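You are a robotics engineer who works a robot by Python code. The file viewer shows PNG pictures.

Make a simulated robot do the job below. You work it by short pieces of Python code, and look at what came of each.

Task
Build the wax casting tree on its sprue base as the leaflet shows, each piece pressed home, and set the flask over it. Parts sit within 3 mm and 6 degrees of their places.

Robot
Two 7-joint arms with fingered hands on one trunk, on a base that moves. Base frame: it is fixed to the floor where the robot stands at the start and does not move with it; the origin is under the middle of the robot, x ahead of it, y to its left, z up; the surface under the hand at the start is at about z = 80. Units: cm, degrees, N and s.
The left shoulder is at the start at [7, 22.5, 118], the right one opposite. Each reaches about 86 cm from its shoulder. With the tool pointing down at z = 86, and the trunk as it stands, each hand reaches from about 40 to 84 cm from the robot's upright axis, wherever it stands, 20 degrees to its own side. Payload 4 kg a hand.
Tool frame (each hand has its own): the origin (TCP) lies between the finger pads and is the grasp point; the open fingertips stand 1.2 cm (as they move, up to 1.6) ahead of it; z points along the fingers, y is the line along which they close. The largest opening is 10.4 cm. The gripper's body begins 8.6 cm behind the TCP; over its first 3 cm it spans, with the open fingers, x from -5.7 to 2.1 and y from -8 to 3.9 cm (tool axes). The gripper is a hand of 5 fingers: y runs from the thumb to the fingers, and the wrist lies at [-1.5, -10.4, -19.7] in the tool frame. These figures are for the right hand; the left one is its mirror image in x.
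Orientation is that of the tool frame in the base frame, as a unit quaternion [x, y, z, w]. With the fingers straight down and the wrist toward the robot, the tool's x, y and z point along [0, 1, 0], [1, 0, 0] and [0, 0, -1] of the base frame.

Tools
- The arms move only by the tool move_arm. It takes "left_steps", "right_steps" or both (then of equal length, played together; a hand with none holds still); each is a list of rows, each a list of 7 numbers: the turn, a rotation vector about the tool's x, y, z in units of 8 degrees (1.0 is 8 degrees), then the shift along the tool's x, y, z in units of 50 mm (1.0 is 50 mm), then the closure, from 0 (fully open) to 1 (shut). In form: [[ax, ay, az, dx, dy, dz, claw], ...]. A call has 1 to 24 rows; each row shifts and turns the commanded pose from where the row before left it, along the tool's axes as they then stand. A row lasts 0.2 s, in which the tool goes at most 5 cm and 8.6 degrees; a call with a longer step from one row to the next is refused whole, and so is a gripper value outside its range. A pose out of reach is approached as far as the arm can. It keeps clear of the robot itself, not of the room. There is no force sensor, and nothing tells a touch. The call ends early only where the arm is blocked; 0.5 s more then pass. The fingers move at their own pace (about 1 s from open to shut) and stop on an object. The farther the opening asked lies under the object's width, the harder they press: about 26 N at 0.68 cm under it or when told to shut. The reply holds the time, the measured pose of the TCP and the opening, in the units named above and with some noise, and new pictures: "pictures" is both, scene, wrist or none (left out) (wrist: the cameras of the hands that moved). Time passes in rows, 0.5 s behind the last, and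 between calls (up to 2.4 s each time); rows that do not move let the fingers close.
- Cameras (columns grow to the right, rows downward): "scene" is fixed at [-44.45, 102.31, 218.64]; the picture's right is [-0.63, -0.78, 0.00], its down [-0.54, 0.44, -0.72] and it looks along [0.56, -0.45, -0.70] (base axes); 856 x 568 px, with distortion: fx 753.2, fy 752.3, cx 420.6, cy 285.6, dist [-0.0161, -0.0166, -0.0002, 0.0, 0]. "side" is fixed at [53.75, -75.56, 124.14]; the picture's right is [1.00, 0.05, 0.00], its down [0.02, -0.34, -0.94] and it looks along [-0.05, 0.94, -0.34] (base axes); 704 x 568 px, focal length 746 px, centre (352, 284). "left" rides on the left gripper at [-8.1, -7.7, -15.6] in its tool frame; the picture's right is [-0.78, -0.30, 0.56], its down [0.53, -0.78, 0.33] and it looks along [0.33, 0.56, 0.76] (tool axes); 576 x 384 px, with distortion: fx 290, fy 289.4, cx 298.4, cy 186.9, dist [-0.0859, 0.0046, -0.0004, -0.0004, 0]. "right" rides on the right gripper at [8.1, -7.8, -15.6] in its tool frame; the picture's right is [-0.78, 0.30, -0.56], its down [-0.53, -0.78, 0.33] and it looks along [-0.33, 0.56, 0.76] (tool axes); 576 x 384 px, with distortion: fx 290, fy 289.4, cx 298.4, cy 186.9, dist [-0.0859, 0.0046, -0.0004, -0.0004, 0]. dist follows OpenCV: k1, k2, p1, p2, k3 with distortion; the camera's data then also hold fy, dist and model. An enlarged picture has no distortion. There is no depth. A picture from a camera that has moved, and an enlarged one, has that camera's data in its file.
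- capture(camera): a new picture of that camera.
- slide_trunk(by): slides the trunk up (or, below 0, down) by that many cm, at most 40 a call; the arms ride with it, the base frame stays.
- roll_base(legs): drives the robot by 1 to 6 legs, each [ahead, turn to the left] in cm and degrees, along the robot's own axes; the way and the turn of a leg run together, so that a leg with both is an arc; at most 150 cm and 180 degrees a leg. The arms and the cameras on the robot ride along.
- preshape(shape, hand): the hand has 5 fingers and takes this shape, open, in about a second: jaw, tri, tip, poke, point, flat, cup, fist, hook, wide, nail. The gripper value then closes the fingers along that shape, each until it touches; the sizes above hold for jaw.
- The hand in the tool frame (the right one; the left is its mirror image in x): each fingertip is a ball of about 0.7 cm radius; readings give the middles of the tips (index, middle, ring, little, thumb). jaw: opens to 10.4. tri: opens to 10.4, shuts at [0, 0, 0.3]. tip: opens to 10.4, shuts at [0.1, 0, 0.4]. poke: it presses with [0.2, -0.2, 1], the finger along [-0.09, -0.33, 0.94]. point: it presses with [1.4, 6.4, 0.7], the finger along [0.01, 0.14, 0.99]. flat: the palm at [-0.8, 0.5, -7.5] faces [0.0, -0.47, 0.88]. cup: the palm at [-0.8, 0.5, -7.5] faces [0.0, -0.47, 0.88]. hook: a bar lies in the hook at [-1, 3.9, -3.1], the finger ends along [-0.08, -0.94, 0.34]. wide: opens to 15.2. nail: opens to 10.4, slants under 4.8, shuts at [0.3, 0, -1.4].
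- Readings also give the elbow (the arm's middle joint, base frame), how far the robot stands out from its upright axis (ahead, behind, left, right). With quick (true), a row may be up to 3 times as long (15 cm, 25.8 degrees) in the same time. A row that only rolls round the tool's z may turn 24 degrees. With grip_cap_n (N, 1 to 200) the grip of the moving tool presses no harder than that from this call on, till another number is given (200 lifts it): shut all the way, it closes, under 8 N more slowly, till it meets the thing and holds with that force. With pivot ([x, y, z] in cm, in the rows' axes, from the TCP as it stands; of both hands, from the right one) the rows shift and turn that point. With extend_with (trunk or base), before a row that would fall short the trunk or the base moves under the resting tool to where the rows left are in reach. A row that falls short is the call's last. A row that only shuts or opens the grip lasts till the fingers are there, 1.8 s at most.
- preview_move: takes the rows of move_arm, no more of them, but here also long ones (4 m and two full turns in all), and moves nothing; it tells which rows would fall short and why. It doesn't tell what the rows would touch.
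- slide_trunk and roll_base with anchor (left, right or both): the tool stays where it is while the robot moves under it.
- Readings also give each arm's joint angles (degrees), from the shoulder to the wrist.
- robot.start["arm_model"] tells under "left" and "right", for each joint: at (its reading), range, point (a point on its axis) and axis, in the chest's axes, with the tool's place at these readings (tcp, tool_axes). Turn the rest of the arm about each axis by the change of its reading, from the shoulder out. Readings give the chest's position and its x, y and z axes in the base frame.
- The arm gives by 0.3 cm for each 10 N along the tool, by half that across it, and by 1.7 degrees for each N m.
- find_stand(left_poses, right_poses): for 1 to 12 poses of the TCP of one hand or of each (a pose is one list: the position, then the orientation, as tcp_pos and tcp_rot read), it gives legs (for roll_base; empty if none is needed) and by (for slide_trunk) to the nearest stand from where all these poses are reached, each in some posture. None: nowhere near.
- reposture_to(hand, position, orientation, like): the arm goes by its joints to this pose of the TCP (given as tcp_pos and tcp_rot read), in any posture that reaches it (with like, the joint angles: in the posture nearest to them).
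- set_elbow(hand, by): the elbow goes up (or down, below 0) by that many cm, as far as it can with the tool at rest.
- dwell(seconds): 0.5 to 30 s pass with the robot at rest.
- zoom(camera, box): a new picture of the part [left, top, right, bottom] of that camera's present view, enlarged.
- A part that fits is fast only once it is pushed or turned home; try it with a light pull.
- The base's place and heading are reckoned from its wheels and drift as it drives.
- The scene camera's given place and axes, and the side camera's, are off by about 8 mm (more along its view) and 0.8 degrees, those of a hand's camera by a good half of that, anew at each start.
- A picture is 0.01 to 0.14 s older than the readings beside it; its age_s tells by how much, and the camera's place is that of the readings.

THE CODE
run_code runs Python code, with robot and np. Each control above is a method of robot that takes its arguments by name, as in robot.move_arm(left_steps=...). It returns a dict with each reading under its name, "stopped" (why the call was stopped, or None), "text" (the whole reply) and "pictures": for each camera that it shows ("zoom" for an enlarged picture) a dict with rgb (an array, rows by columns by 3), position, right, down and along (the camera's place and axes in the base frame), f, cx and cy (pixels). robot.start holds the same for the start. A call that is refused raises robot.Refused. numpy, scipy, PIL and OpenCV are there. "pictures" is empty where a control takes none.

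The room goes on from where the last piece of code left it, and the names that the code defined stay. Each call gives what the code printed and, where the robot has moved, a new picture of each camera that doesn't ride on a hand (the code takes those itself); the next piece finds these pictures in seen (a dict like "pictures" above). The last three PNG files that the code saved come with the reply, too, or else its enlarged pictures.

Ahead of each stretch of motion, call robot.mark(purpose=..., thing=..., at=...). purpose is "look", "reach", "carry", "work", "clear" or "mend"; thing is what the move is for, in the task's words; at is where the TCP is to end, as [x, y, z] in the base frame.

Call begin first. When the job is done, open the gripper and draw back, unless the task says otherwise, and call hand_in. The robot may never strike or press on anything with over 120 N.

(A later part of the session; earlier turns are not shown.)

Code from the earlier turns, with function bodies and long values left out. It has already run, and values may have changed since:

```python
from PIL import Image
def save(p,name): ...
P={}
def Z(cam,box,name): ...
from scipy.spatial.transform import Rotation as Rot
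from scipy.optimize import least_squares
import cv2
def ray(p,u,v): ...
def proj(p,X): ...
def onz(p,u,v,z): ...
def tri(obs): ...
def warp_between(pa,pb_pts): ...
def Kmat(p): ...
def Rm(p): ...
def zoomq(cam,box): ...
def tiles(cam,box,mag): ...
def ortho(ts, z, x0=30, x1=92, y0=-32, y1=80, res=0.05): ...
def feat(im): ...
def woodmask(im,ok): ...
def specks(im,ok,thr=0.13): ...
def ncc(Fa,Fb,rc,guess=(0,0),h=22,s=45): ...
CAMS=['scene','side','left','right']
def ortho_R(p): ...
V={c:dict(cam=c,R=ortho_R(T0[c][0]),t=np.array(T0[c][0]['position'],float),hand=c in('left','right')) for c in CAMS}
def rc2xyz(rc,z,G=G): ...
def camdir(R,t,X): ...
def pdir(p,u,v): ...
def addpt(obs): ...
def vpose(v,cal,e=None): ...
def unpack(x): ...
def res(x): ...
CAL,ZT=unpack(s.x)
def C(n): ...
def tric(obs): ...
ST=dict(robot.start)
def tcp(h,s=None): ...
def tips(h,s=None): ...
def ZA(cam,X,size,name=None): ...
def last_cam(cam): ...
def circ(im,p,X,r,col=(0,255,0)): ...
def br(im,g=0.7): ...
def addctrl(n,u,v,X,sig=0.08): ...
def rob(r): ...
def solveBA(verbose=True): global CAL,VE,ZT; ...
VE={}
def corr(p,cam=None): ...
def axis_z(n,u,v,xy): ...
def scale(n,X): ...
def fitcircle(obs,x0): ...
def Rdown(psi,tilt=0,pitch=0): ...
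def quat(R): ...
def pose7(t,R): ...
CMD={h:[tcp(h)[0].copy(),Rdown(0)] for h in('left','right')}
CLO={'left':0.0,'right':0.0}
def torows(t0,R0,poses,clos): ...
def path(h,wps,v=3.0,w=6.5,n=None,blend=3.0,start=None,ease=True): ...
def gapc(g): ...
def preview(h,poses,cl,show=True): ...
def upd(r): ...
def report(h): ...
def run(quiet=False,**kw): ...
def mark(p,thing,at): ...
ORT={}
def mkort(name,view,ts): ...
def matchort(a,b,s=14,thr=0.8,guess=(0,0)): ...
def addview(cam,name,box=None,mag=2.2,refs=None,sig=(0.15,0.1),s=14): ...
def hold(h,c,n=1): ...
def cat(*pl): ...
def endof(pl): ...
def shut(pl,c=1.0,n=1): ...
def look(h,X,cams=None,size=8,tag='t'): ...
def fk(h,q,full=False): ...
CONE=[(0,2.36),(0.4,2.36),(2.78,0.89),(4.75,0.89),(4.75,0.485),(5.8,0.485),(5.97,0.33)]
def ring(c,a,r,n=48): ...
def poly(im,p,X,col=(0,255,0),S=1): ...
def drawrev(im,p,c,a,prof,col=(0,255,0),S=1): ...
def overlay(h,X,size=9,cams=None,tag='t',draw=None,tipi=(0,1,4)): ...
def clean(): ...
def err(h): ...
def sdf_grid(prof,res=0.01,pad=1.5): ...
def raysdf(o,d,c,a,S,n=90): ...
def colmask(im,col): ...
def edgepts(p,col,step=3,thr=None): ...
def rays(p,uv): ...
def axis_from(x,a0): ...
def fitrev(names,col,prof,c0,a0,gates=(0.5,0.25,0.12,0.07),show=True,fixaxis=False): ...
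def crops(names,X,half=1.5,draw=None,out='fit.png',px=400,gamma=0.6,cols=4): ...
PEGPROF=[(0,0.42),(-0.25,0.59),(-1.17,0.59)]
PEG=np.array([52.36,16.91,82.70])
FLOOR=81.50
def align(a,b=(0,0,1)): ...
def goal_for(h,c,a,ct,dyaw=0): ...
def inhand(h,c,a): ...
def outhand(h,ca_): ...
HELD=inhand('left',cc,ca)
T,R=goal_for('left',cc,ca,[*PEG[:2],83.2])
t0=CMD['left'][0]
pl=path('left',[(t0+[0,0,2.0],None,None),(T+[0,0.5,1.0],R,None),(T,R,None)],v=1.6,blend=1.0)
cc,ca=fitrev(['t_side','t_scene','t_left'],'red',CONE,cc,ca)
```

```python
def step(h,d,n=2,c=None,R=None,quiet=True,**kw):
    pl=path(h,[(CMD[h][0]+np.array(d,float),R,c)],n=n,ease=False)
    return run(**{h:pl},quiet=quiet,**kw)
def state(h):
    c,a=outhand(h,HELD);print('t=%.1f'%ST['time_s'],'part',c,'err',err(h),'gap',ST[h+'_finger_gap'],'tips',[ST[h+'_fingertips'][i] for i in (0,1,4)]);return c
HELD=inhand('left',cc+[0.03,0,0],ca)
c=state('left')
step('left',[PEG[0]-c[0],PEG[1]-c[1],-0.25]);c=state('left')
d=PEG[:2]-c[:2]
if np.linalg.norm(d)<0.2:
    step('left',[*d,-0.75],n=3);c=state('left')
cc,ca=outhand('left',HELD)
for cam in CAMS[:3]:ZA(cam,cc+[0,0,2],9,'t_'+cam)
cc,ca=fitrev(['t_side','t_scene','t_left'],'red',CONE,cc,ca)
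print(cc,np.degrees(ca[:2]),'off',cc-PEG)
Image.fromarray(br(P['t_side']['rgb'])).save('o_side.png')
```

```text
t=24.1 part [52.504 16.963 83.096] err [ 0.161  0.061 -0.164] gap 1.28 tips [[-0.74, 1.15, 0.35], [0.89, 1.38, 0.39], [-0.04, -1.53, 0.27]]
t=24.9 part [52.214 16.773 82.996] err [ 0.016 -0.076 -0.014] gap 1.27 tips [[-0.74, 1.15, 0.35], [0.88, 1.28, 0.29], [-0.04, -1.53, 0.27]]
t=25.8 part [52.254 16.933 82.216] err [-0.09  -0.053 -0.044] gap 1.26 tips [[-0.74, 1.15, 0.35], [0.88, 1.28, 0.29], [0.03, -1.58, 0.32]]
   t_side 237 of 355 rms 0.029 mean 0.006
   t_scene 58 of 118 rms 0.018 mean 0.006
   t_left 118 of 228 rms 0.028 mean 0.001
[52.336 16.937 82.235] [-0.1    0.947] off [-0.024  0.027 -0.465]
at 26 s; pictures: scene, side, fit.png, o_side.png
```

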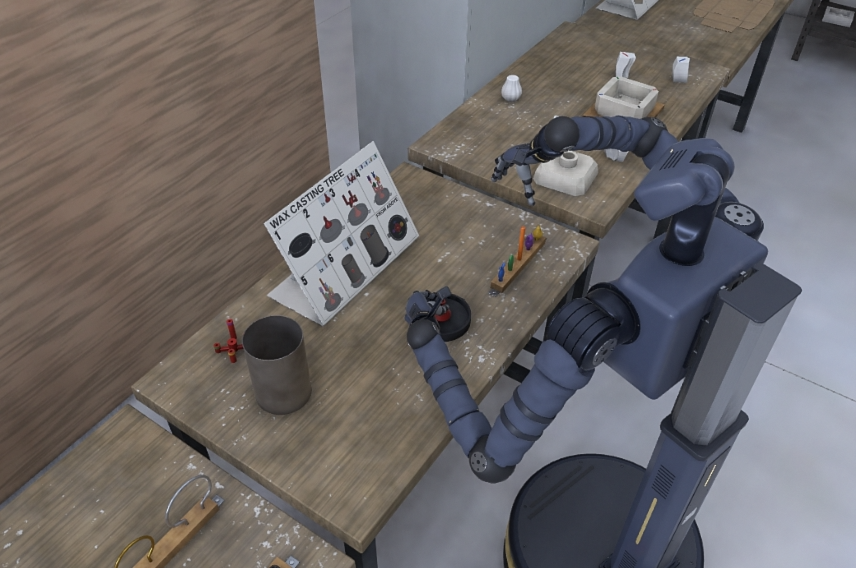

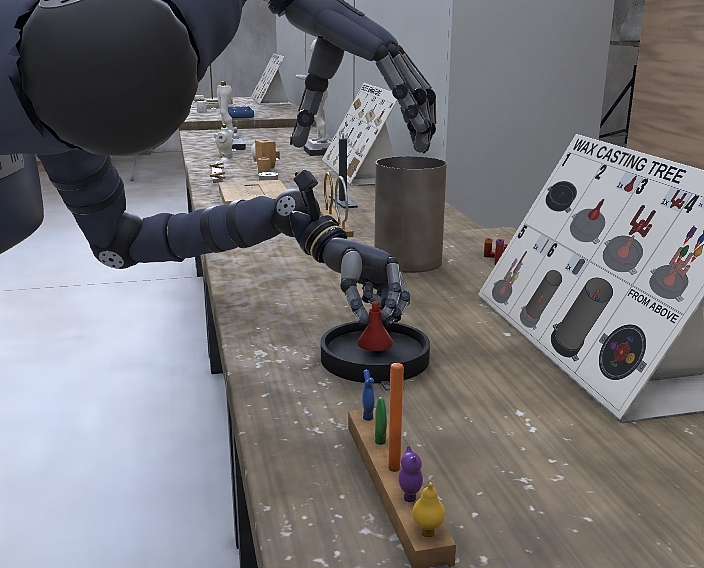

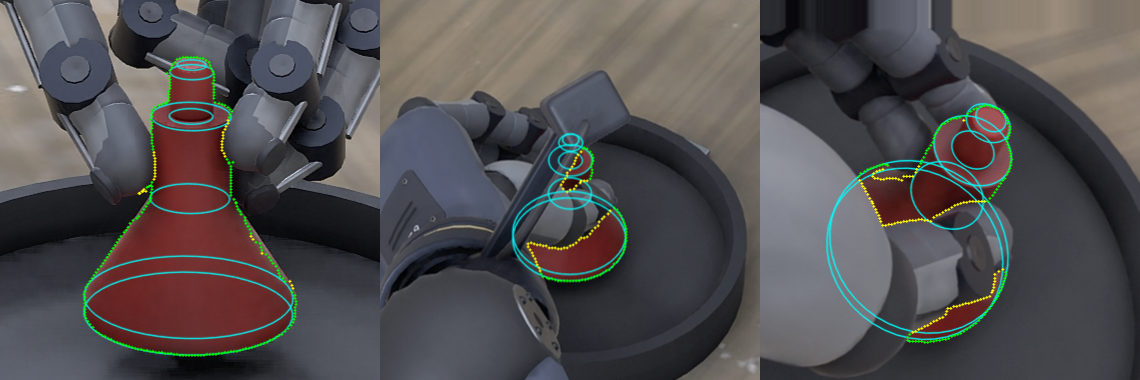

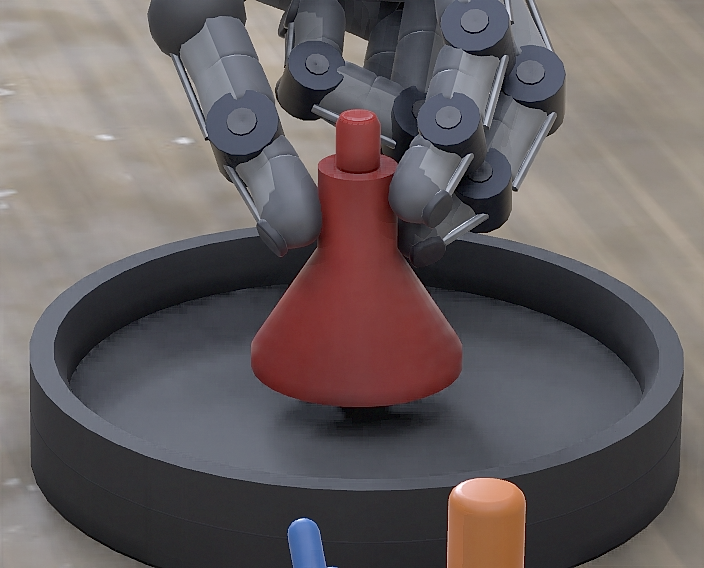

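```python
HELD=inhand('left',cc,ca)
mark('work','wax sprue cone',CMD['left'][0]-[0,0,0.9])
step('left',[0.04,-0.02,-0.8],n=4,grip_cap_n=12);c=state('left')
def seecone():
    global cc,ca
    for cam in CAMS[:3]:ZA(cam,cc+[0,0,2],9,'t_'+cam)
    cc,ca=fitrev(['t_side','t_scene','t_left'],'red',CONE,cc,ca)
    print(cc,np.degrees(ca[:2]),'off',cc-[*PEG[:2],FLOOR])
    Image.fromarray(br(P['t_side']['rgb'])).save('o_side.png')
cc=c+[0,0,0.2];seecone()
```

```text
t=27.1 part [52.416 16.977 81.625] err [-0.06   0.007  0.146] gap 1.19 tips [[-0.86, 1.22, 0.41], [0.92, 1.3, 0.43], [0.03, -1.44, 0.28]]
   t_side 230 of 360 rms 0.026 mean 0.009
   t_scene 58 of 117 rms 0.015 mean 0.005
   t_left 122 of 223 rms 0.020 mean 0.008
[52.338 16.88  81.516] [0.546 0.735] off [-0.022 -0.03   0.016]
at 27 s; pictures: scene, side, fit.png, o_side.png
```

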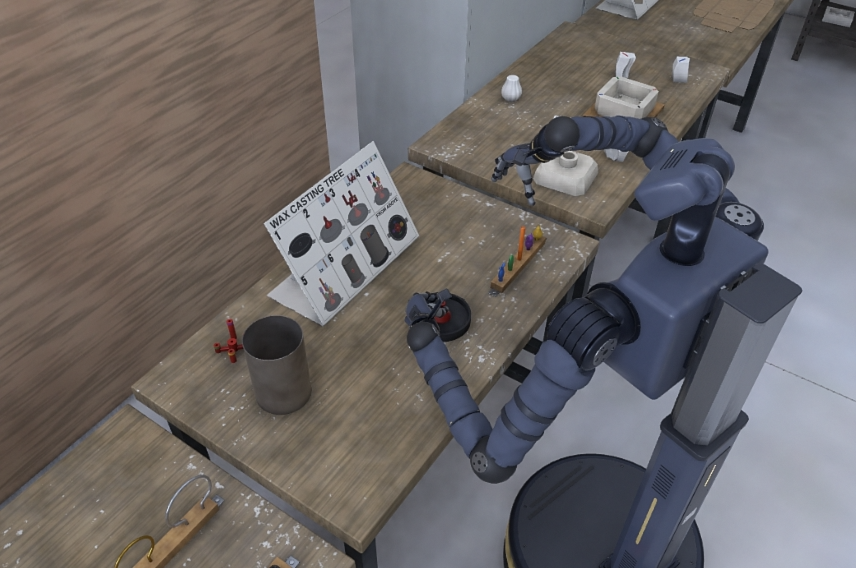

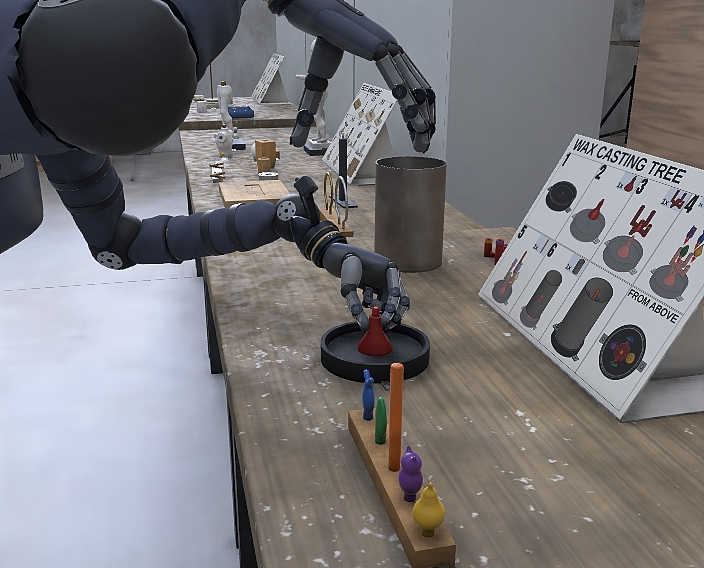

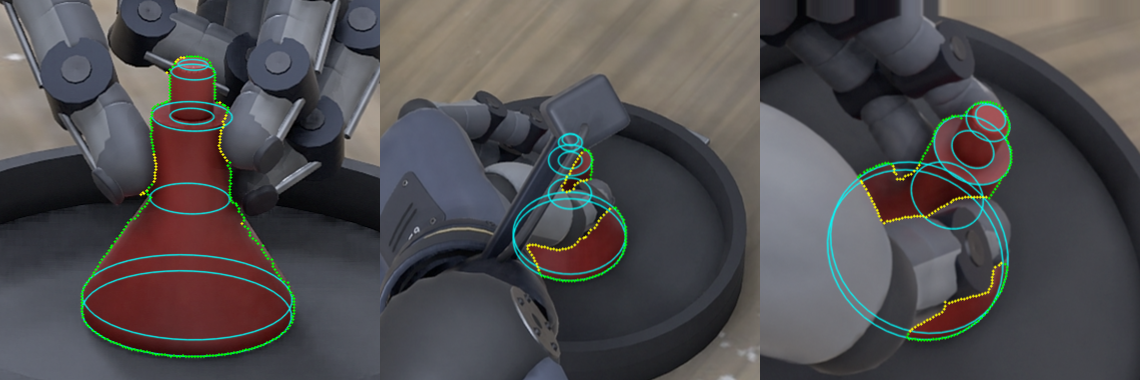

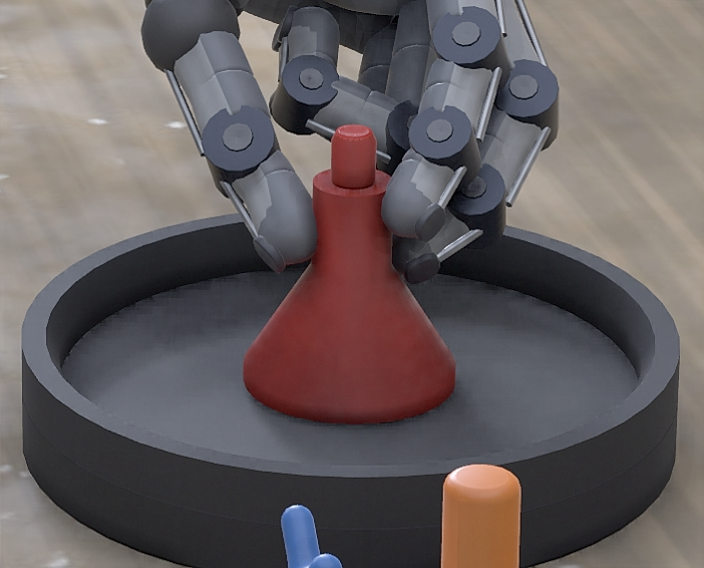

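```python
HELD=inhand('left',cc,ca)
step('left',[0,0,-0.6],n=3);c=state('left')
seecone()
zc=cc[2];Image.fromarray(br(P['t_side']['rgb'])).save('o_press.png')
step('left',[0,0,0.6+0.15+0.25],n=4);c=state('left')
seecone()
```

```text
t=27.8 part [52.293 16.748 81.409] err [-0.13  -0.103  0.636] gap 1.21 tips [[-0.86, 1.22, 0.41], [0.84, 1.32, 0.33], [-0.13, -1.44, 0.3]]
   t_side 228 of 383 rms 0.025 mean 0.008
   t_scene 50 of 114 rms 0.028 mean 0.017
   t_left 97 of 226 rms 0.041 mean -0.013
[52.346 16.929 81.476] [0.249 0.116] off [-0.014  0.019 -0.024]
t=28.8 part [52.184 16.83  81.506] err [-0.2   -0.043 -0.264] gap 1.18 tips [[-0.86, 1.22, 0.41], [0.93, 1.31, 0.35], [0.06, -1.51, 0.28]]
   t_side 233 of 387 rms 0.025 mean 0.006
   t_scene 55 of 115 rms 0.020 mean 0.024
   t_left 100 of 226 rms 0.030 mean -0.001
[52.351 16.907 81.484] [0.105 0.194] off [-0.009 -0.003 -0.016]
at 29 s; pictures: scene, side, o_press.png, fit.png, o_side.png
```

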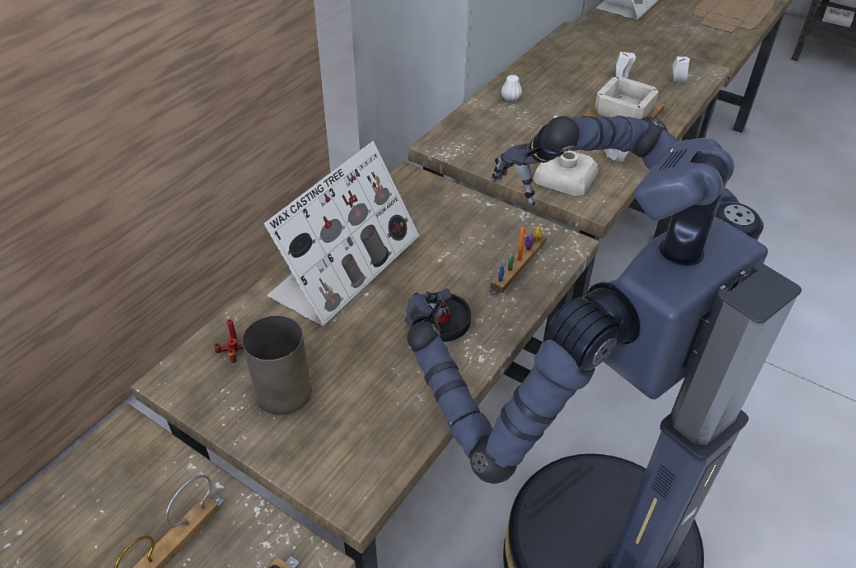

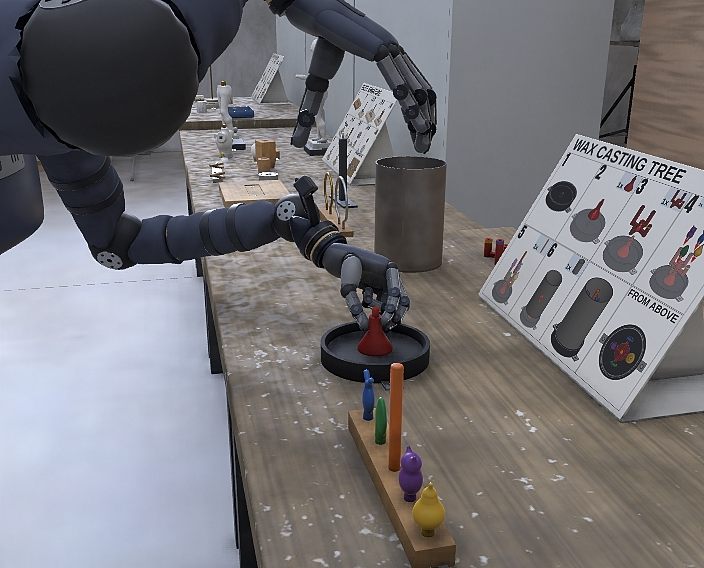

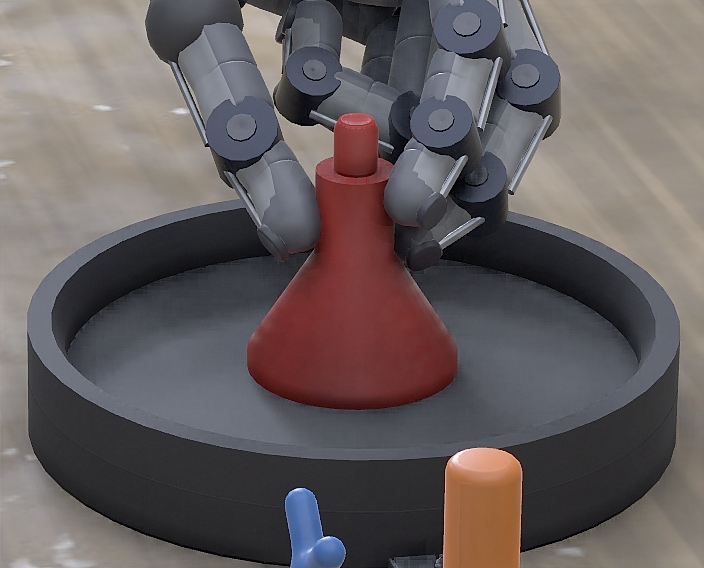

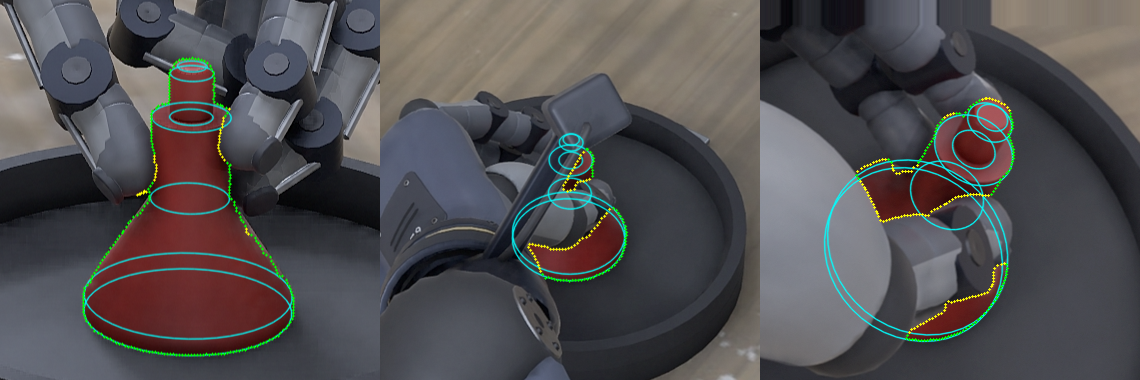

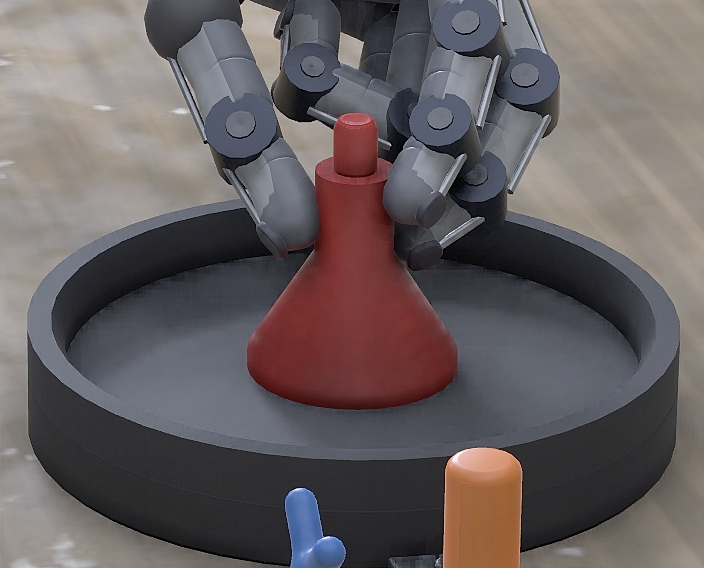

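```python
step('left',[0.1,0,0.4],n=3,grip_cap_n=2);c=state('left')
seecone()
```

```text
t=29.9 part [52.392 16.833 82.067] err [-0.1   -0.033 -0.104] gap 1.1 tips [[-0.91, 1.3, 0.42], [0.93, 1.31, 0.35], [0.13, -1.56, 0.32]]
   t_side 240 of 375 rms 0.025 mean 0.003
   t_scene 54 of 119 rms 0.031 mean 0.008
   t_left 127 of 249 rms 0.022 mean 0.021
[52.332 16.853 81.511] [ 0.406 -0.071] off [-0.028 -0.057  0.011]
at 30 s; pictures: scene, side, fit.png, o_side.png
```

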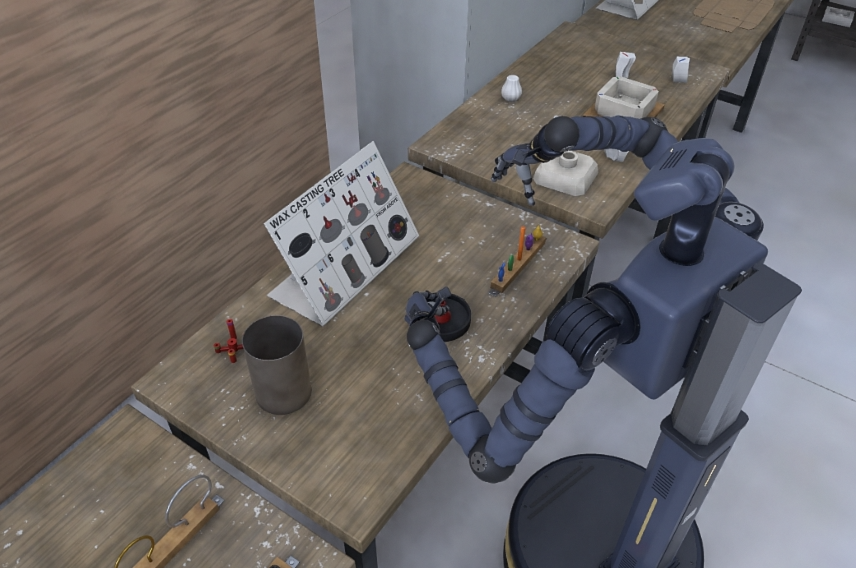

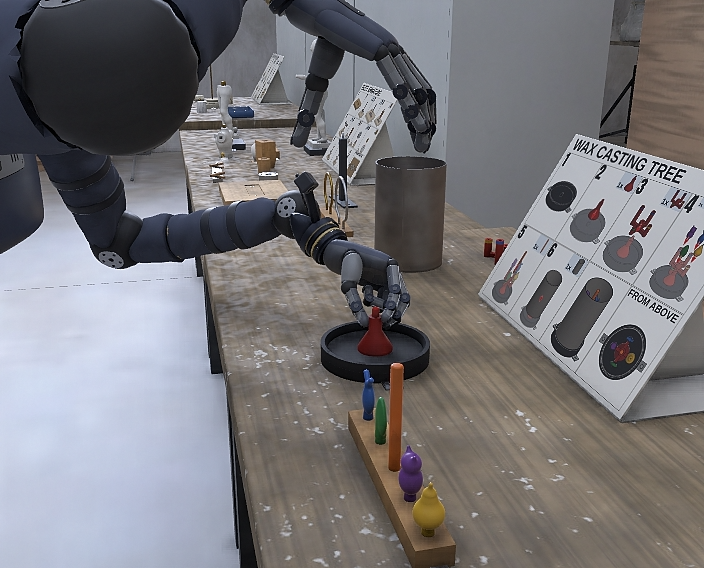

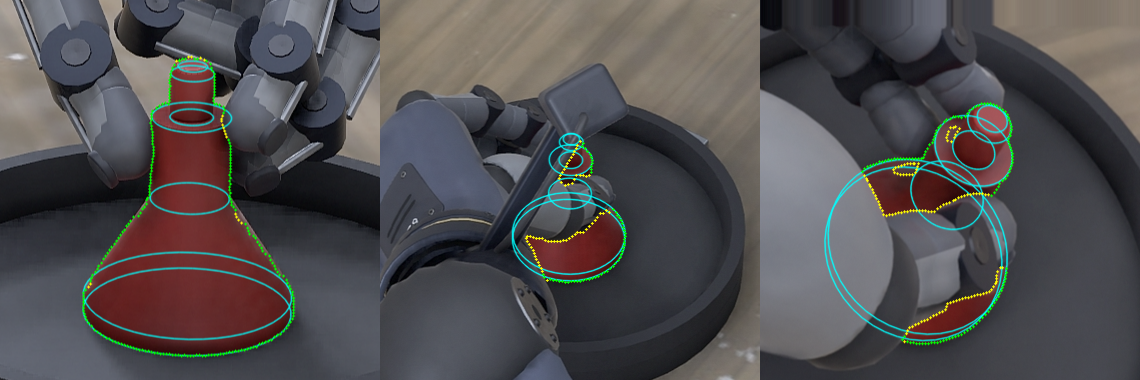

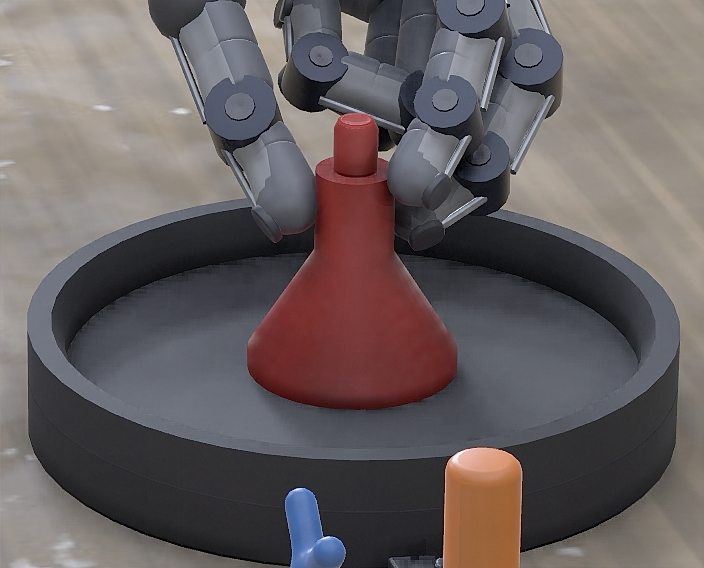

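```python
S0=dict(robot.start['pictures']['scene'],cam='scene');S1=dict(robot.start['pictures']['side'],cam='side');P['S0']=S0;P['S1']=S1
print('leaflet top-left',tric([('S0',264.5,224),('S1',576,135)]),'bottom-right',tric([('S0',419,236),('S1',620,421)]))
for nm,(u,v) in dict(legR=(541,417),legR2=(571,322),base_l=(506,540),base_f=(575,456),base_r=(703,560)).items():print(nm,onz(C('S0'),u,v,0),onz(C('S0'),u,v,20))
print('table corners',onz(C('S0'),361,541,80.1),onz(C('S0'),599,241,80.1))
def prevlong(h,seq,shift=(0,0,0),show=True):
    poses=[(np.array(t,float)-shift,R) for t,R in seq]
    r=robot.preview_move(**{h+'_steps':torows(*CMD[h],poses,[CLO[h]]*len(poses))})
    txt=[l for l in r['text'].split('\n') if 'fingertips' not in l]
    if show:print('   ',' | '.join(txt))
    return txt
sh=np.array([19,0,0])
pre=[([70,32,100],Rdown(10)),([72,48,104],Rdown(60)),([76.3,62.5,100],Rdown(106)),([76.3,62.5,82.5],Rdown(106)),([76.3,62.5,103],Rdown(106))]
print('pick');prevlong('left',pre,sh)
print('short');prevlong('left',pre+[([68,45,104],Rdown(150)),([60,30,100],Rdown(196)),([52.35,16.9,95],Rdown(242)),([52.35,16.9,88.6],Rdown(242))],sh)
print('long');prevlong('left',pre+[([68,45,104],Rdown(30)),([60,30,100],Rdown(-45)),([52.35,16.9,95],Rdown(-118)),([52.35,16.9,88.6],Rdown(-118))],sh)
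```

```text
leaflet top-left (array([ 83.143,  45.684, 106.368]), array([0.019, 0.019])) bottom-right (array([80.833,  1.322, 80.463]), array([0.026, 0.026]))
legR [ 50.628 -29.789   0.   ] [ 41.871 -17.735  20.   ]
legR2 [ 75.668 -71.792  -0.   ] [ 64.625 -55.904  20.   ]
base_l [24.513 11.742  0.   ] [18.141 20.004 20.   ]
base_f [ 32.044 -27.329   0.   ] [ 24.984 -15.5    20.   ]
base_r [-17.927 -30.542  -0.   ] [-20.424 -18.42   20.   ]
table corners [16.6   67.191 80.1  ] [ 47.994 -37.214  80.1  ]
pick
    every row is in reach
short
    left hand would fall short: row 7, 8, 9 (row 7: joint 3, 7 at its end (1 is at the shoulder); short by 15.0 cm and 39.0 degrees; another posture of the arm reaches the last pose; with extend_with the robot looks for a place from which the rows are in reach)
long
    every row is in reach
at 30 s; pictures: scene, side
```

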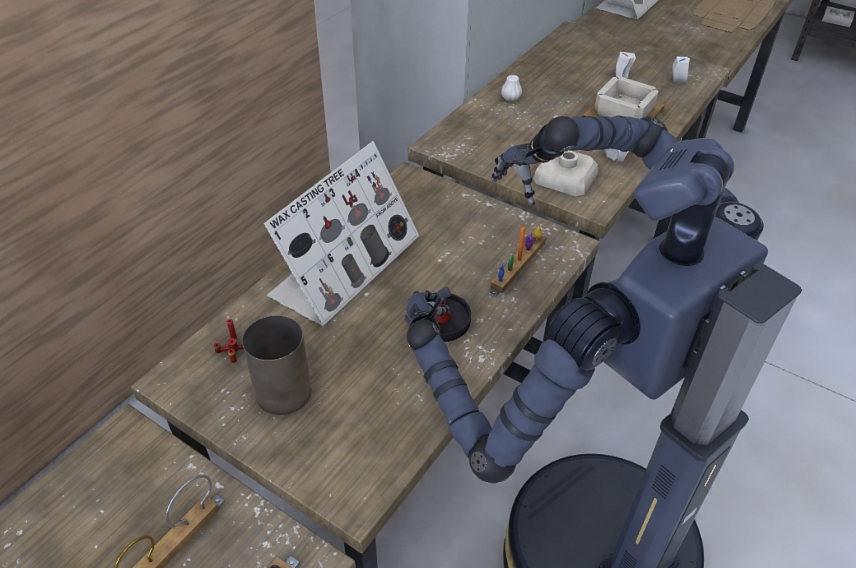

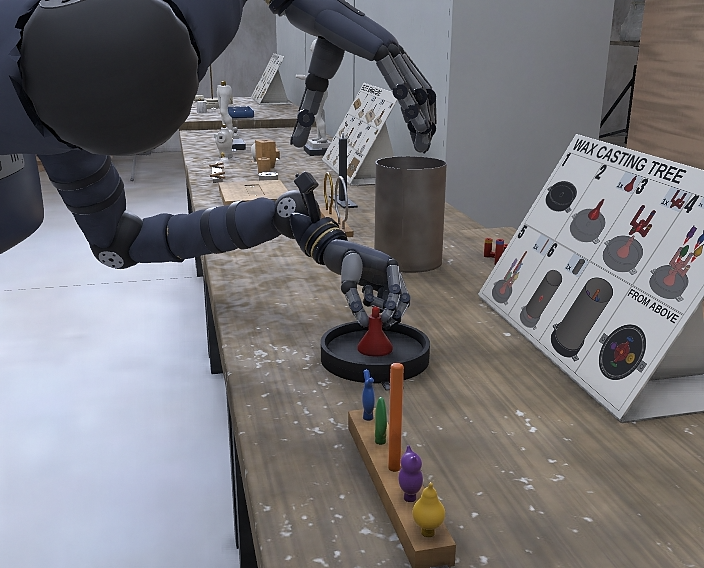

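```python
t0,R0=CMD['left']
g=gapc(3.0)
pl0=([(t0.copy(),R0)]*1+[(t0-0.15*R0[:,2],R0)],[gapc(3.6)]*2)
pl=cat(pl0,path('left',[(t0-4*R0[:,2]+[0,0,1],R0,gapc(3.6)),([52,33,101],Rdown(28,-26),g),([53,45,106],Rdown(55,-8),g),([54,58,105.5],Rdown(82),g)],v=3.6,w=7.0,start=endof(pl0)))
print(len(pl[0]))
rows=torows(*CMD['left'],*pl);print(np.abs(np.linalg.norm(np.array(rows)[:,:3],axis=1)).max()*8,np.linalg.norm(np.array(rows)[:,3:6],axis=1).max()*5)
r=preview('left',*pl)
if 'every row is in reach' in r['text']:
    mark('clear','wax sprue cone',[54,58,105.5])
    r=run(left=pl,grip_cap_n=6)
```

```text
21
6.453528756341635 3.0968215339437863
every row is in reach
left fingertips at the last pose, as now bent (base frame): [[55.0, 59.2, 105.0], [53.2, 59.4, 105.1], [51.4, 57.9, 111.7], [50.3, 57.8, 112.3], [53.6, 56.5, 105.2]]
left t=35.6 tcp [ 53.69  58.03 105.49] err [-0.31  0.03 -0.01] rot err [-0.106  0.122 -0.024] gap 3.2 stopped None
   joints [59.5, 58.0, -28.6, 81.4, 25.1, -114.0, 70.8] elbow [23.65, 49.96, 110.25] chest [0.09, -0.07, 117.98]
   tips [[-0.88, 2.19, 0.49], [0.9, 2.19, 0.39], [2.46, -0.71, -5.64], [3.59, -0.82, -6.19], [-0.1, -2.36, 0.27]]
at 36 s; pictures: scene, side
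```

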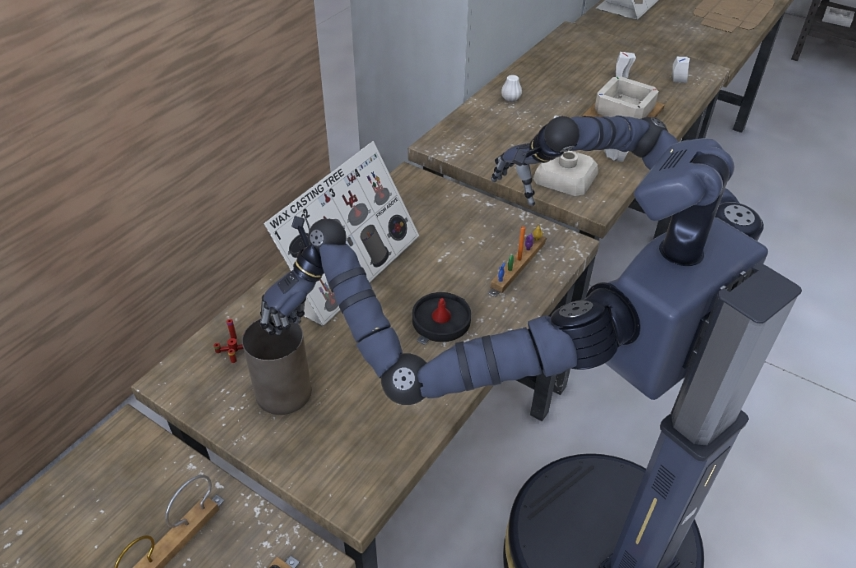

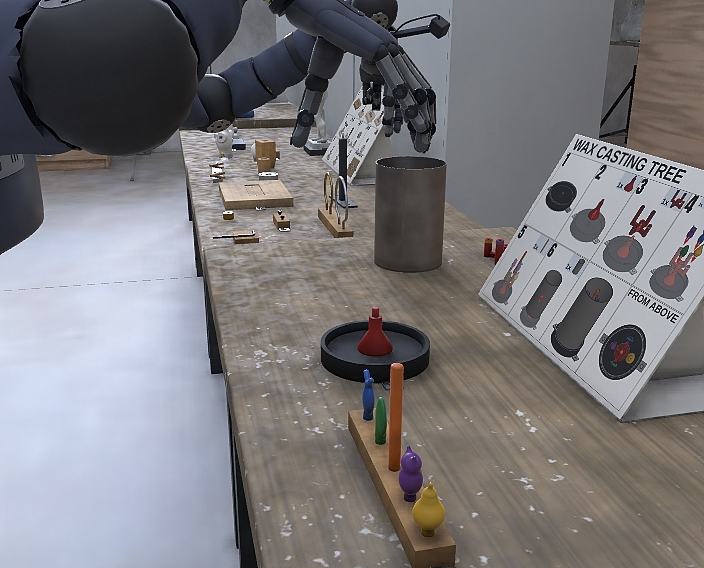

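```python
G2=dict(x0=28,x1=96,y0=-32,y1=82,res=0.05)
T2=tiles('scene',[130,290,344,432],4);mkort('scene2','scene',T2)
addview('left','L5',box=[200,0,576,384],sig=(0.1,0.06),s=24)
solveBA()
for cam in ('side','scene','right'):ZA(cam,[52.35,16.9,84.5],9,'k_'+cam)
kc,ka=fitrev(['k_side','k_scene'],'red',CONE,[52.35,16.9,81.5],[0,0,1]);print(kc,np.degrees(ka[:2]))
p=robot.capture(camera='left')['pictures']['left'];save(p,'o0.png')
p=ZA('left',[76.3,62.5,82],12,'l_hub');save(p,'o1.png')
```

```text
L5 scene 9 [0.223 0.21 ]
   L5 side 5 [0.234 0.243]
   L5 scene1 9 [0.221 0.212]
   L5 scene2 8 [0.191 0.21 ]
scene [-0.145 -0.208 -0.405] [ 0.481  0.138 -0.951]
side [ 0.151  0.018 -0.272] [0.206 0.159 0.22 ]
left [ 0.149  0.034 -0.181] [-0.262 -0.205  0.128]
right [-0.17   0.556  0.145] [ 0.063 -0.654  0.784]
 view left [ 0.005 -0.041  0.002] [ 0.015 -0.049  0.012]
 view right [-0.12  -0.064 -0.116] [ 0.088  0.004 -0.032]
 view L1 [-0.064  0.063 -0.01 ] [ 0.065 -0.03  -0.054]
 view L2 [-0.03  -0.043  0.054] [-0.005  0.004 -0.02 ]
 view L3 [-0.015 -0.083  0.036] [-0.061  0.    -0.003]
 view L4 [ 0.014 -0.027  0.037] [0.09  0.027 0.048]
 view L5 [-0.075  0.032 -0.06 ] [-0.066 -0.041 -0.015]
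ZT 80.0668558395545 +- 0.042902804046139456 pair med [0.245 0.19  0.124 0.157 0.118 0.195 0.23  0.326 0.263 0.28  0.185 0.378 0.282 0.172 0.334 0.192 0.301 0.214 0.232 0.215 0.271 0.225 0.332 0.246
 0.535 0.352 0.155 0.234 0.242 0.335 0.353 0.283 0.27  0.137 0.217 0.124 0.103]
ctrl [0.015 0.049 0.03  0.107 0.145 0.138 0.141 0.044 0.074 0.211 0.031 0.08 ]
   k_side 238 of 340 rms 0.018 mean 0.004
   k_scene 124 of 125 rms 0.015 mean 0.018
[52.351 16.907 81.45 ] [0.243 0.01 ]
at 36 s; pictures: fit.png, o0.png, o1.png
```

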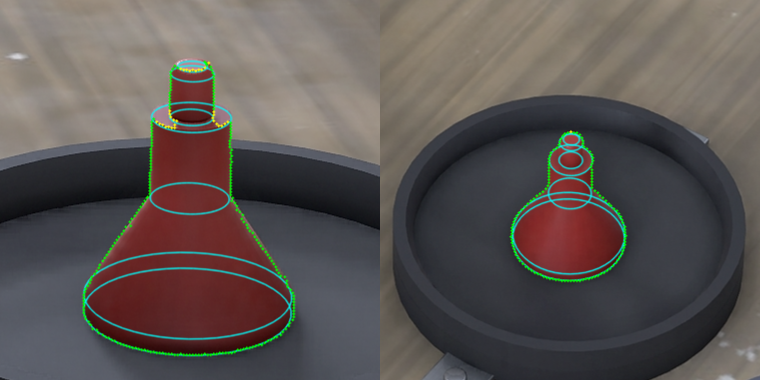

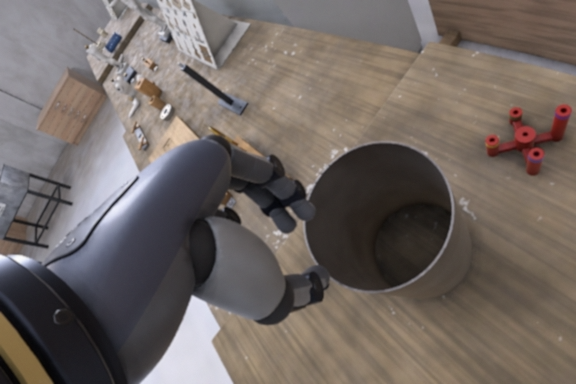

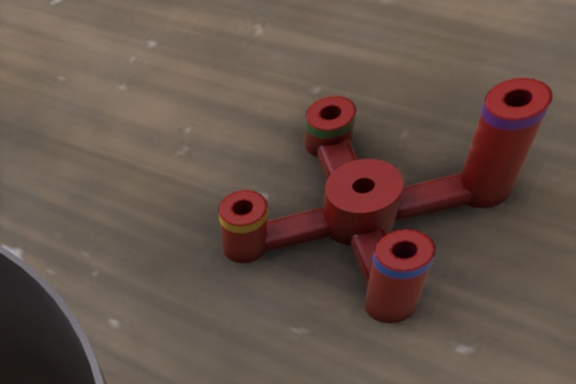

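```python
HO={'centre':[('c_hub',403,293),('s_hub',478,297),('l_hub',363.5,185.5)],'yellow':[('c_hub',399.5,351),('s_hub',371,258.5),('l_hub',242.5,207)],
'purple':[('c_hub',389.5,170),('l_hub',517.5,97.5)],'green':[('c_hub',312,314.5),('l_hub',330.5,112.5)],'blue':[('s_hub',439,264),('l_hub',404.5,249.5)]}
HP={}
for k,o in HO.items():
    HP[k],e=tric(o);print(k,HP[k],e,HP[k][2]-ZT)
for k in ('purple','green','yellow','blue'):
    d=HP[k]-HP['centre'];print(k,np.linalg.norm(d[:2]),np.degrees(np.arctan2(d[1],d[0])))
mark('reach','wax branch hub',[76.3,62.5,82.6])
b0=np.array(ST['robot x, y, heading']);print(b0,tcp('left')[0],tcp('right')[0])
r=robot.roll_base(legs=[[21,0]]);upd(r);print(r['text'])
```

```text
centre [76.41  62.586 82.82 ] [0.009 0.013 0.011] 2.7532156438746824
yellow [73.18  64.385 83.518] [0.017 0.012 0.011] 3.4507301125166094
purple [79.624 60.807 86.142] [0.004 0.004] 6.075047315788339
green [78.197 65.819 82.217] [0.003 0.003] 2.150290846384962
blue [74.609 59.361 84.836] [0.002 0.002] 4.769355137599376
purple 3.6734014382198703 -28.969273642837607
green 3.694221800339729 61.08013047059337
yellow 3.6975996044943193 150.88101006990703
blue 3.6936481075461383 -119.17897926365356
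[ 0.01 -0.18  0.2 ] [ 53.69  58.03 105.49] [ 50.74  -2.72 112.79]
time_s: 37.8
left_tcp_pos: [73.76, 58.32, 105.37]
left_tcp_rot: [0.069, 0.998, 0.0, 0.0]
left_finger_gap: 3.2
left_shape: tri
left_fingertips: [[-0.88, 2.19, 0.49], [0.9, 2.19, 0.39], [2.46, -0.71, -5.64], [3.59, -0.82, -6.19], [-0.1, -2.36, 0.27]]
left_joint angles: [59.5, 58.0, -28.6, 81.4, 25.1, -113.8, 70.8]
left_elbow: [43.59, 49.92, 110.22]
right_tcp_pos: [70.96, -2.43, 112.82]
right_tcp_rot: [0.706, 0.708, 0.0, 0.0]
right_finger_gap: 10.35
right_shape: jaw
right_fingertips: [[0.61, 5.78, 0.28], [-1.07, 5.88, 0.41], [-2.78, 5.86, -0.01], [-4.32, 5.73, -1.92], [0.03, -5.86, 0.18]]
right_joint angles: [94.3, 21.8, -68.0, 108.3, -117.0, 106.3, -103.3]
right_elbow: [58.76, -32.72, 121.36]
trunk travel left (down, up): [-67.5, 26.5]
robot x, y, heading: [20.19, 0.26, 0.2]
stands out: [58.4, 27.0, 64.2, 39.9]
chest position: [20.2, 0.01, 117.82]
chest axes: [[1.0, 0.0038, 0.0006], [-0.0038, 1.0, -0.0001], [-0.0006, 0.0001, 1.0]]
at 38 s; pictures: scene, side
```

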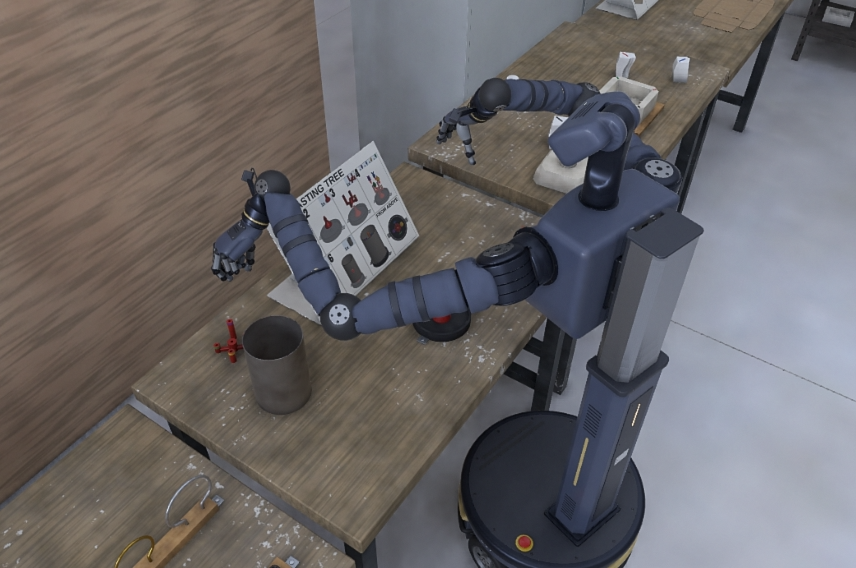

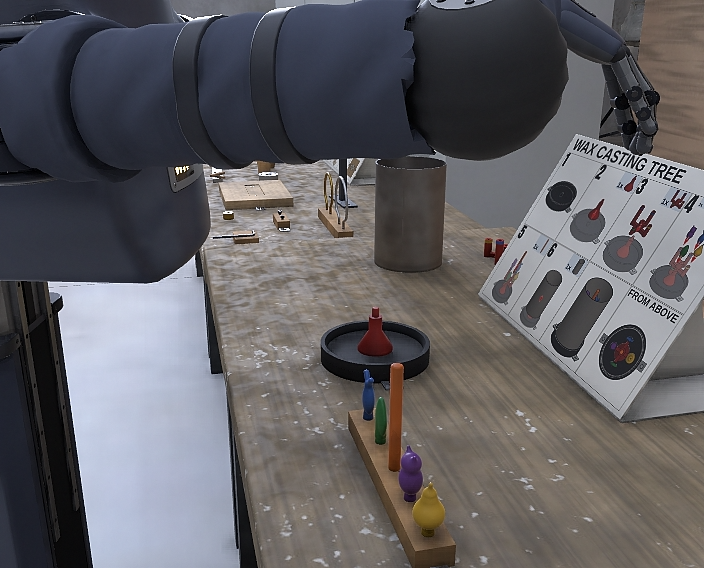

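```python
DR=[np.eye(3),np.zeros(3)]   # reading frame -> my map frame
def tcp(h,s=None):
    s=s or ST
    return DR[0]@np.array(s[h+'_tcp_pos'],float)+DR[1],DR[0]@Rot.from_quat(s[h+'_tcp_rot']).as_matrix()
def tomap(p,cam):
    p=dict(p);p['cam']=cam
    if cam in('left','right'):
        p['position']=DR[0]@np.array(p['position'])+DR[1]
        for k in('right','down','along'):p[k]=DR[0]@np.array(p[k])
    return p
def zoomq(cam,box):
    r=robot.zoom(camera=cam,box=[int(round(b)) for b in box]);return tomap(r['pictures']['zoom'],cam),r
def last_cam(cam):
    if cam in('scene','side'): return robot.start['pictures'][cam]
    return tomap(robot.capture(camera=cam)['pictures'][cam],cam)
LOC={}
def corr(p,cam=None):
    cam=cam or p['cam'];q=dict(p);k=p.get('view')
    if k is None and cam in('left','right'):
        for kk,v in list(V.items())+list(LOC.items()):
            if v['cam']==cam and np.allclose(v['t'],p['position'],atol=1e-4):k=kk
    e=LOC[k]['e'] if k in LOC else VE.get(k)
    R2,t=vpose(dict(cam=cam,R=ortho_R(p),t=np.array(p['position'],float)),CAL,e)
    q['position']=t;q['right'],q['down'],q['along']=R2.T
    return q
def localize(cam,name,box=None,mag=2.2,sig=(0.15,0.15),s=24,refs=None,known=(),drift=False):
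    box=box or ([200,0,576,384] if cam=='left' else [0,0,376,384])
    ts=tiles(cam,box,mag)
    v=dict(cam=cam,R=ortho_R(ts[0]),t=np.array(ts[0]['position'],float),e=np.zeros(6));LOC[name]=v
    mkort(name,name,ts);D=[];X=[]
    for b in (refs or [k for k in ORT if ORT[k]['view'] in V and k!='side']):
        m=matchort(name,b,s=s)
        if m:
            _,vb,da,db=m[0];R,t=vpose(V[vb],CAL,VE.get(vb));w=db@R.T;X.append(t+w*((ZT-t[2])/w[:,2])[:,None]);D.append(da)
    v['ort']=ORT.pop(name)
    if not D:print('no matches');return None
    D=np.concatenate(D);X=np.concatenate(X)
    for (p,u,vv,Xk) in known:
        D=np.vstack([D]+[pdir(p,u,vv)]*3);X=np.vstack([X]+[Xk]*3)
    sg=np.r_[np.radians([0.1,0.1,1.0]),1.5,1.5,0.1] if drift else np.r_[np.radians([sig[0]]*3),[sig[1]]*3]
    def f(e):
        R,t=vpose(v,CAL,e);w=D@R.T;dv=X-t;r=dv-w*(dv*w).sum(1)[:,None]
        return np.concatenate([e/sg,rob(r.ravel()/0.02)])
    so=least_squares(f,np.zeros(6),x_scale=[0.01]*3+[1]*3);v['e']=so.x
    R0,t0=vpose(v,CAL);Q=Rot.from_rotvec(so.x[:3]).as_matrix();T=tcp(cam)[0];dT=Q@(T-t0)+t0+so.x[3:]-T
    v['dT']=dT
    print(name,len(D),'matches, rot',np.degrees(so.x[:3]),'TCP shift',dT,'med res %.3f'%(np.median(abs(so.fun[6:]))*0.02))
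    return Q,dT
def cmd_from_preview(h):
    r=robot.preview_move(**{h+'_steps':[[0,0,0,0,0,0,CLO[h]]]})
    tp=np.array(r[h+' fingertips at the last pose, as now bent (base frame)'])@DR[0].T+DR[1]
    return tcp(h)[0]+(tp-tips(h)).mean(0)
Q,dT=localize('left','D1',s=36,drift=True)
print(cmd_from_preview('left')-tcp('left')[0],cmd_from_preview('right')-tcp('right')[0])
p=ZA('left',[76.4,62.6,82],12,'l_hub2');im=br(p['rgb']);circ(im,p,np.array(list(HP.values())),0.3);Image.fromarray(im).save('o1.png')
```

```text
D1 52 matches, rot [-0.078  0.046 -0.19 ] TCP shift [ 0.387 -0.169  0.038] med res 0.005
[ 0.009 -0.021  0.014] [ 0.138 -0.094 -0.032]
at 38 s; pictures: scene, side, o1.png
```

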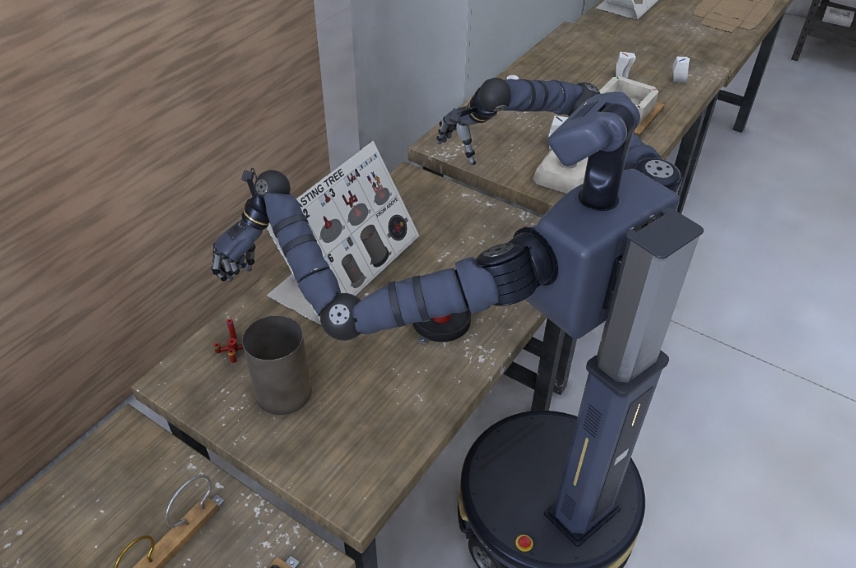

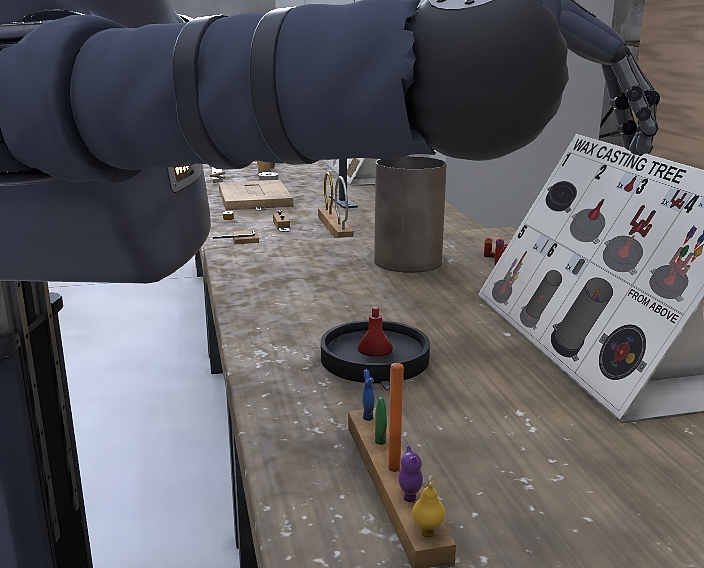

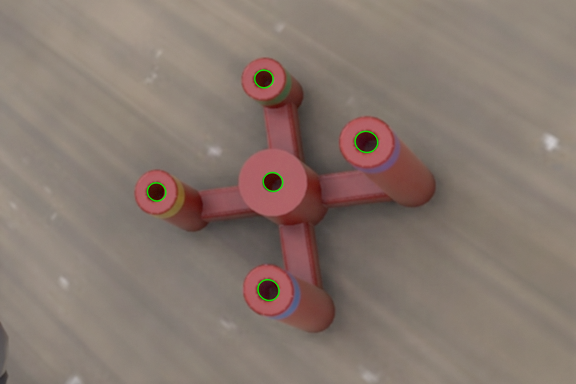

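```python
def absorb(h,Q,dT,keep_z=False):
    T=tcp(h)[0];yaw=Rot.from_matrix(Q).as_rotvec()[2];Rz=Rot.from_rotvec([0,0,yaw]).as_matrix()
    d=np.array([dT[0],dT[1],dT[2] if keep_z else 0])
    DR[1]=Rz@(DR[1]-T)+T+d;DR[0]=Rz@DR[0];print('drift now',np.degrees(Rot.from_matrix(DR[0]).as_rotvec()[2]),DR[1])
def resync(h):
    t=cmd_from_preview(h);R=tcp(h)[1]
    # keep the commanded tilt, take the heading from the reading
    yaw=Rot.from_matrix(R@CMD[h][1].T).as_rotvec()[2]
    CMD[h]=[t,Rot.from_rotvec([0,0,yaw]).as_matrix()@CMD[h][1]];print(h,'cmd',t,'yaw fix',np.degrees(yaw))
absorb('left',Q,dT);resync('left');resync('right')
HUB0=np.array([76.405,62.59,ZT]);Rh=Rdown(105);Th=HUB0+[0,0,2.45]-0.05*Rh[:,1]
pl=path('left',[([76.2,62.3,97],Rh,None),(Th+[0,0,2.6],Rh,gapc(2.9))],v=3.0,w=6.0)
pl=cat(pl,([pl[0][-1]],[pl[1][-1]]))
r=preview('left',*pl)
if 'every row is in reach' in r['text']:
    r=run(left=pl)
    print('miss',tcp('left')[0]-Th)
    overlay('left',HUB0+[0,0,3],size=11,cams=('left','scene'),draw=lambda im,p:circ(im,p,np.array(list(HP.values())),0.3))
```

```text
drift now -0.18951151197320548 [0.194 0.075 0.   ]
left cmd [ 74.156  58.13  105.384] yaw fix -0.09958678261658827
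right cmd [ 71.283  -2.684 112.788] yaw fix -0.027430207010259115
every row is in reach
left fingertips at the last pose, as now bent (base frame): [[76.3, 65.0, 84.7], [74.6, 64.5, 84.7], [73.8, 61.3, 90.7], [72.8, 60.9, 91.3], [76.7, 60.4, 84.8]]
left t=40.2 tcp [76.511 62.643 84.94 ] err [ 0.093  0.101 -0.177] rot err [0.114 0.015 0.212] gap 3.04 stopped None
   joints [52.3, 45.0, -32.3, 49.3, 15.0, -95.4, 92.3] elbow [47.13, 45.16, 104.41] chest [20.18, 0.07, 117.89]
   tips [[-0.88, 2.19, 0.49], [0.88, 2.22, 0.32], [2.45, -0.73, -5.5], [3.59, -0.82, -6.19], [-0.1, -2.36, 0.27]]
miss [0.093 0.101 2.423]
at 40 s; pictures: scene, side, o_left.png, o_scene.png
```

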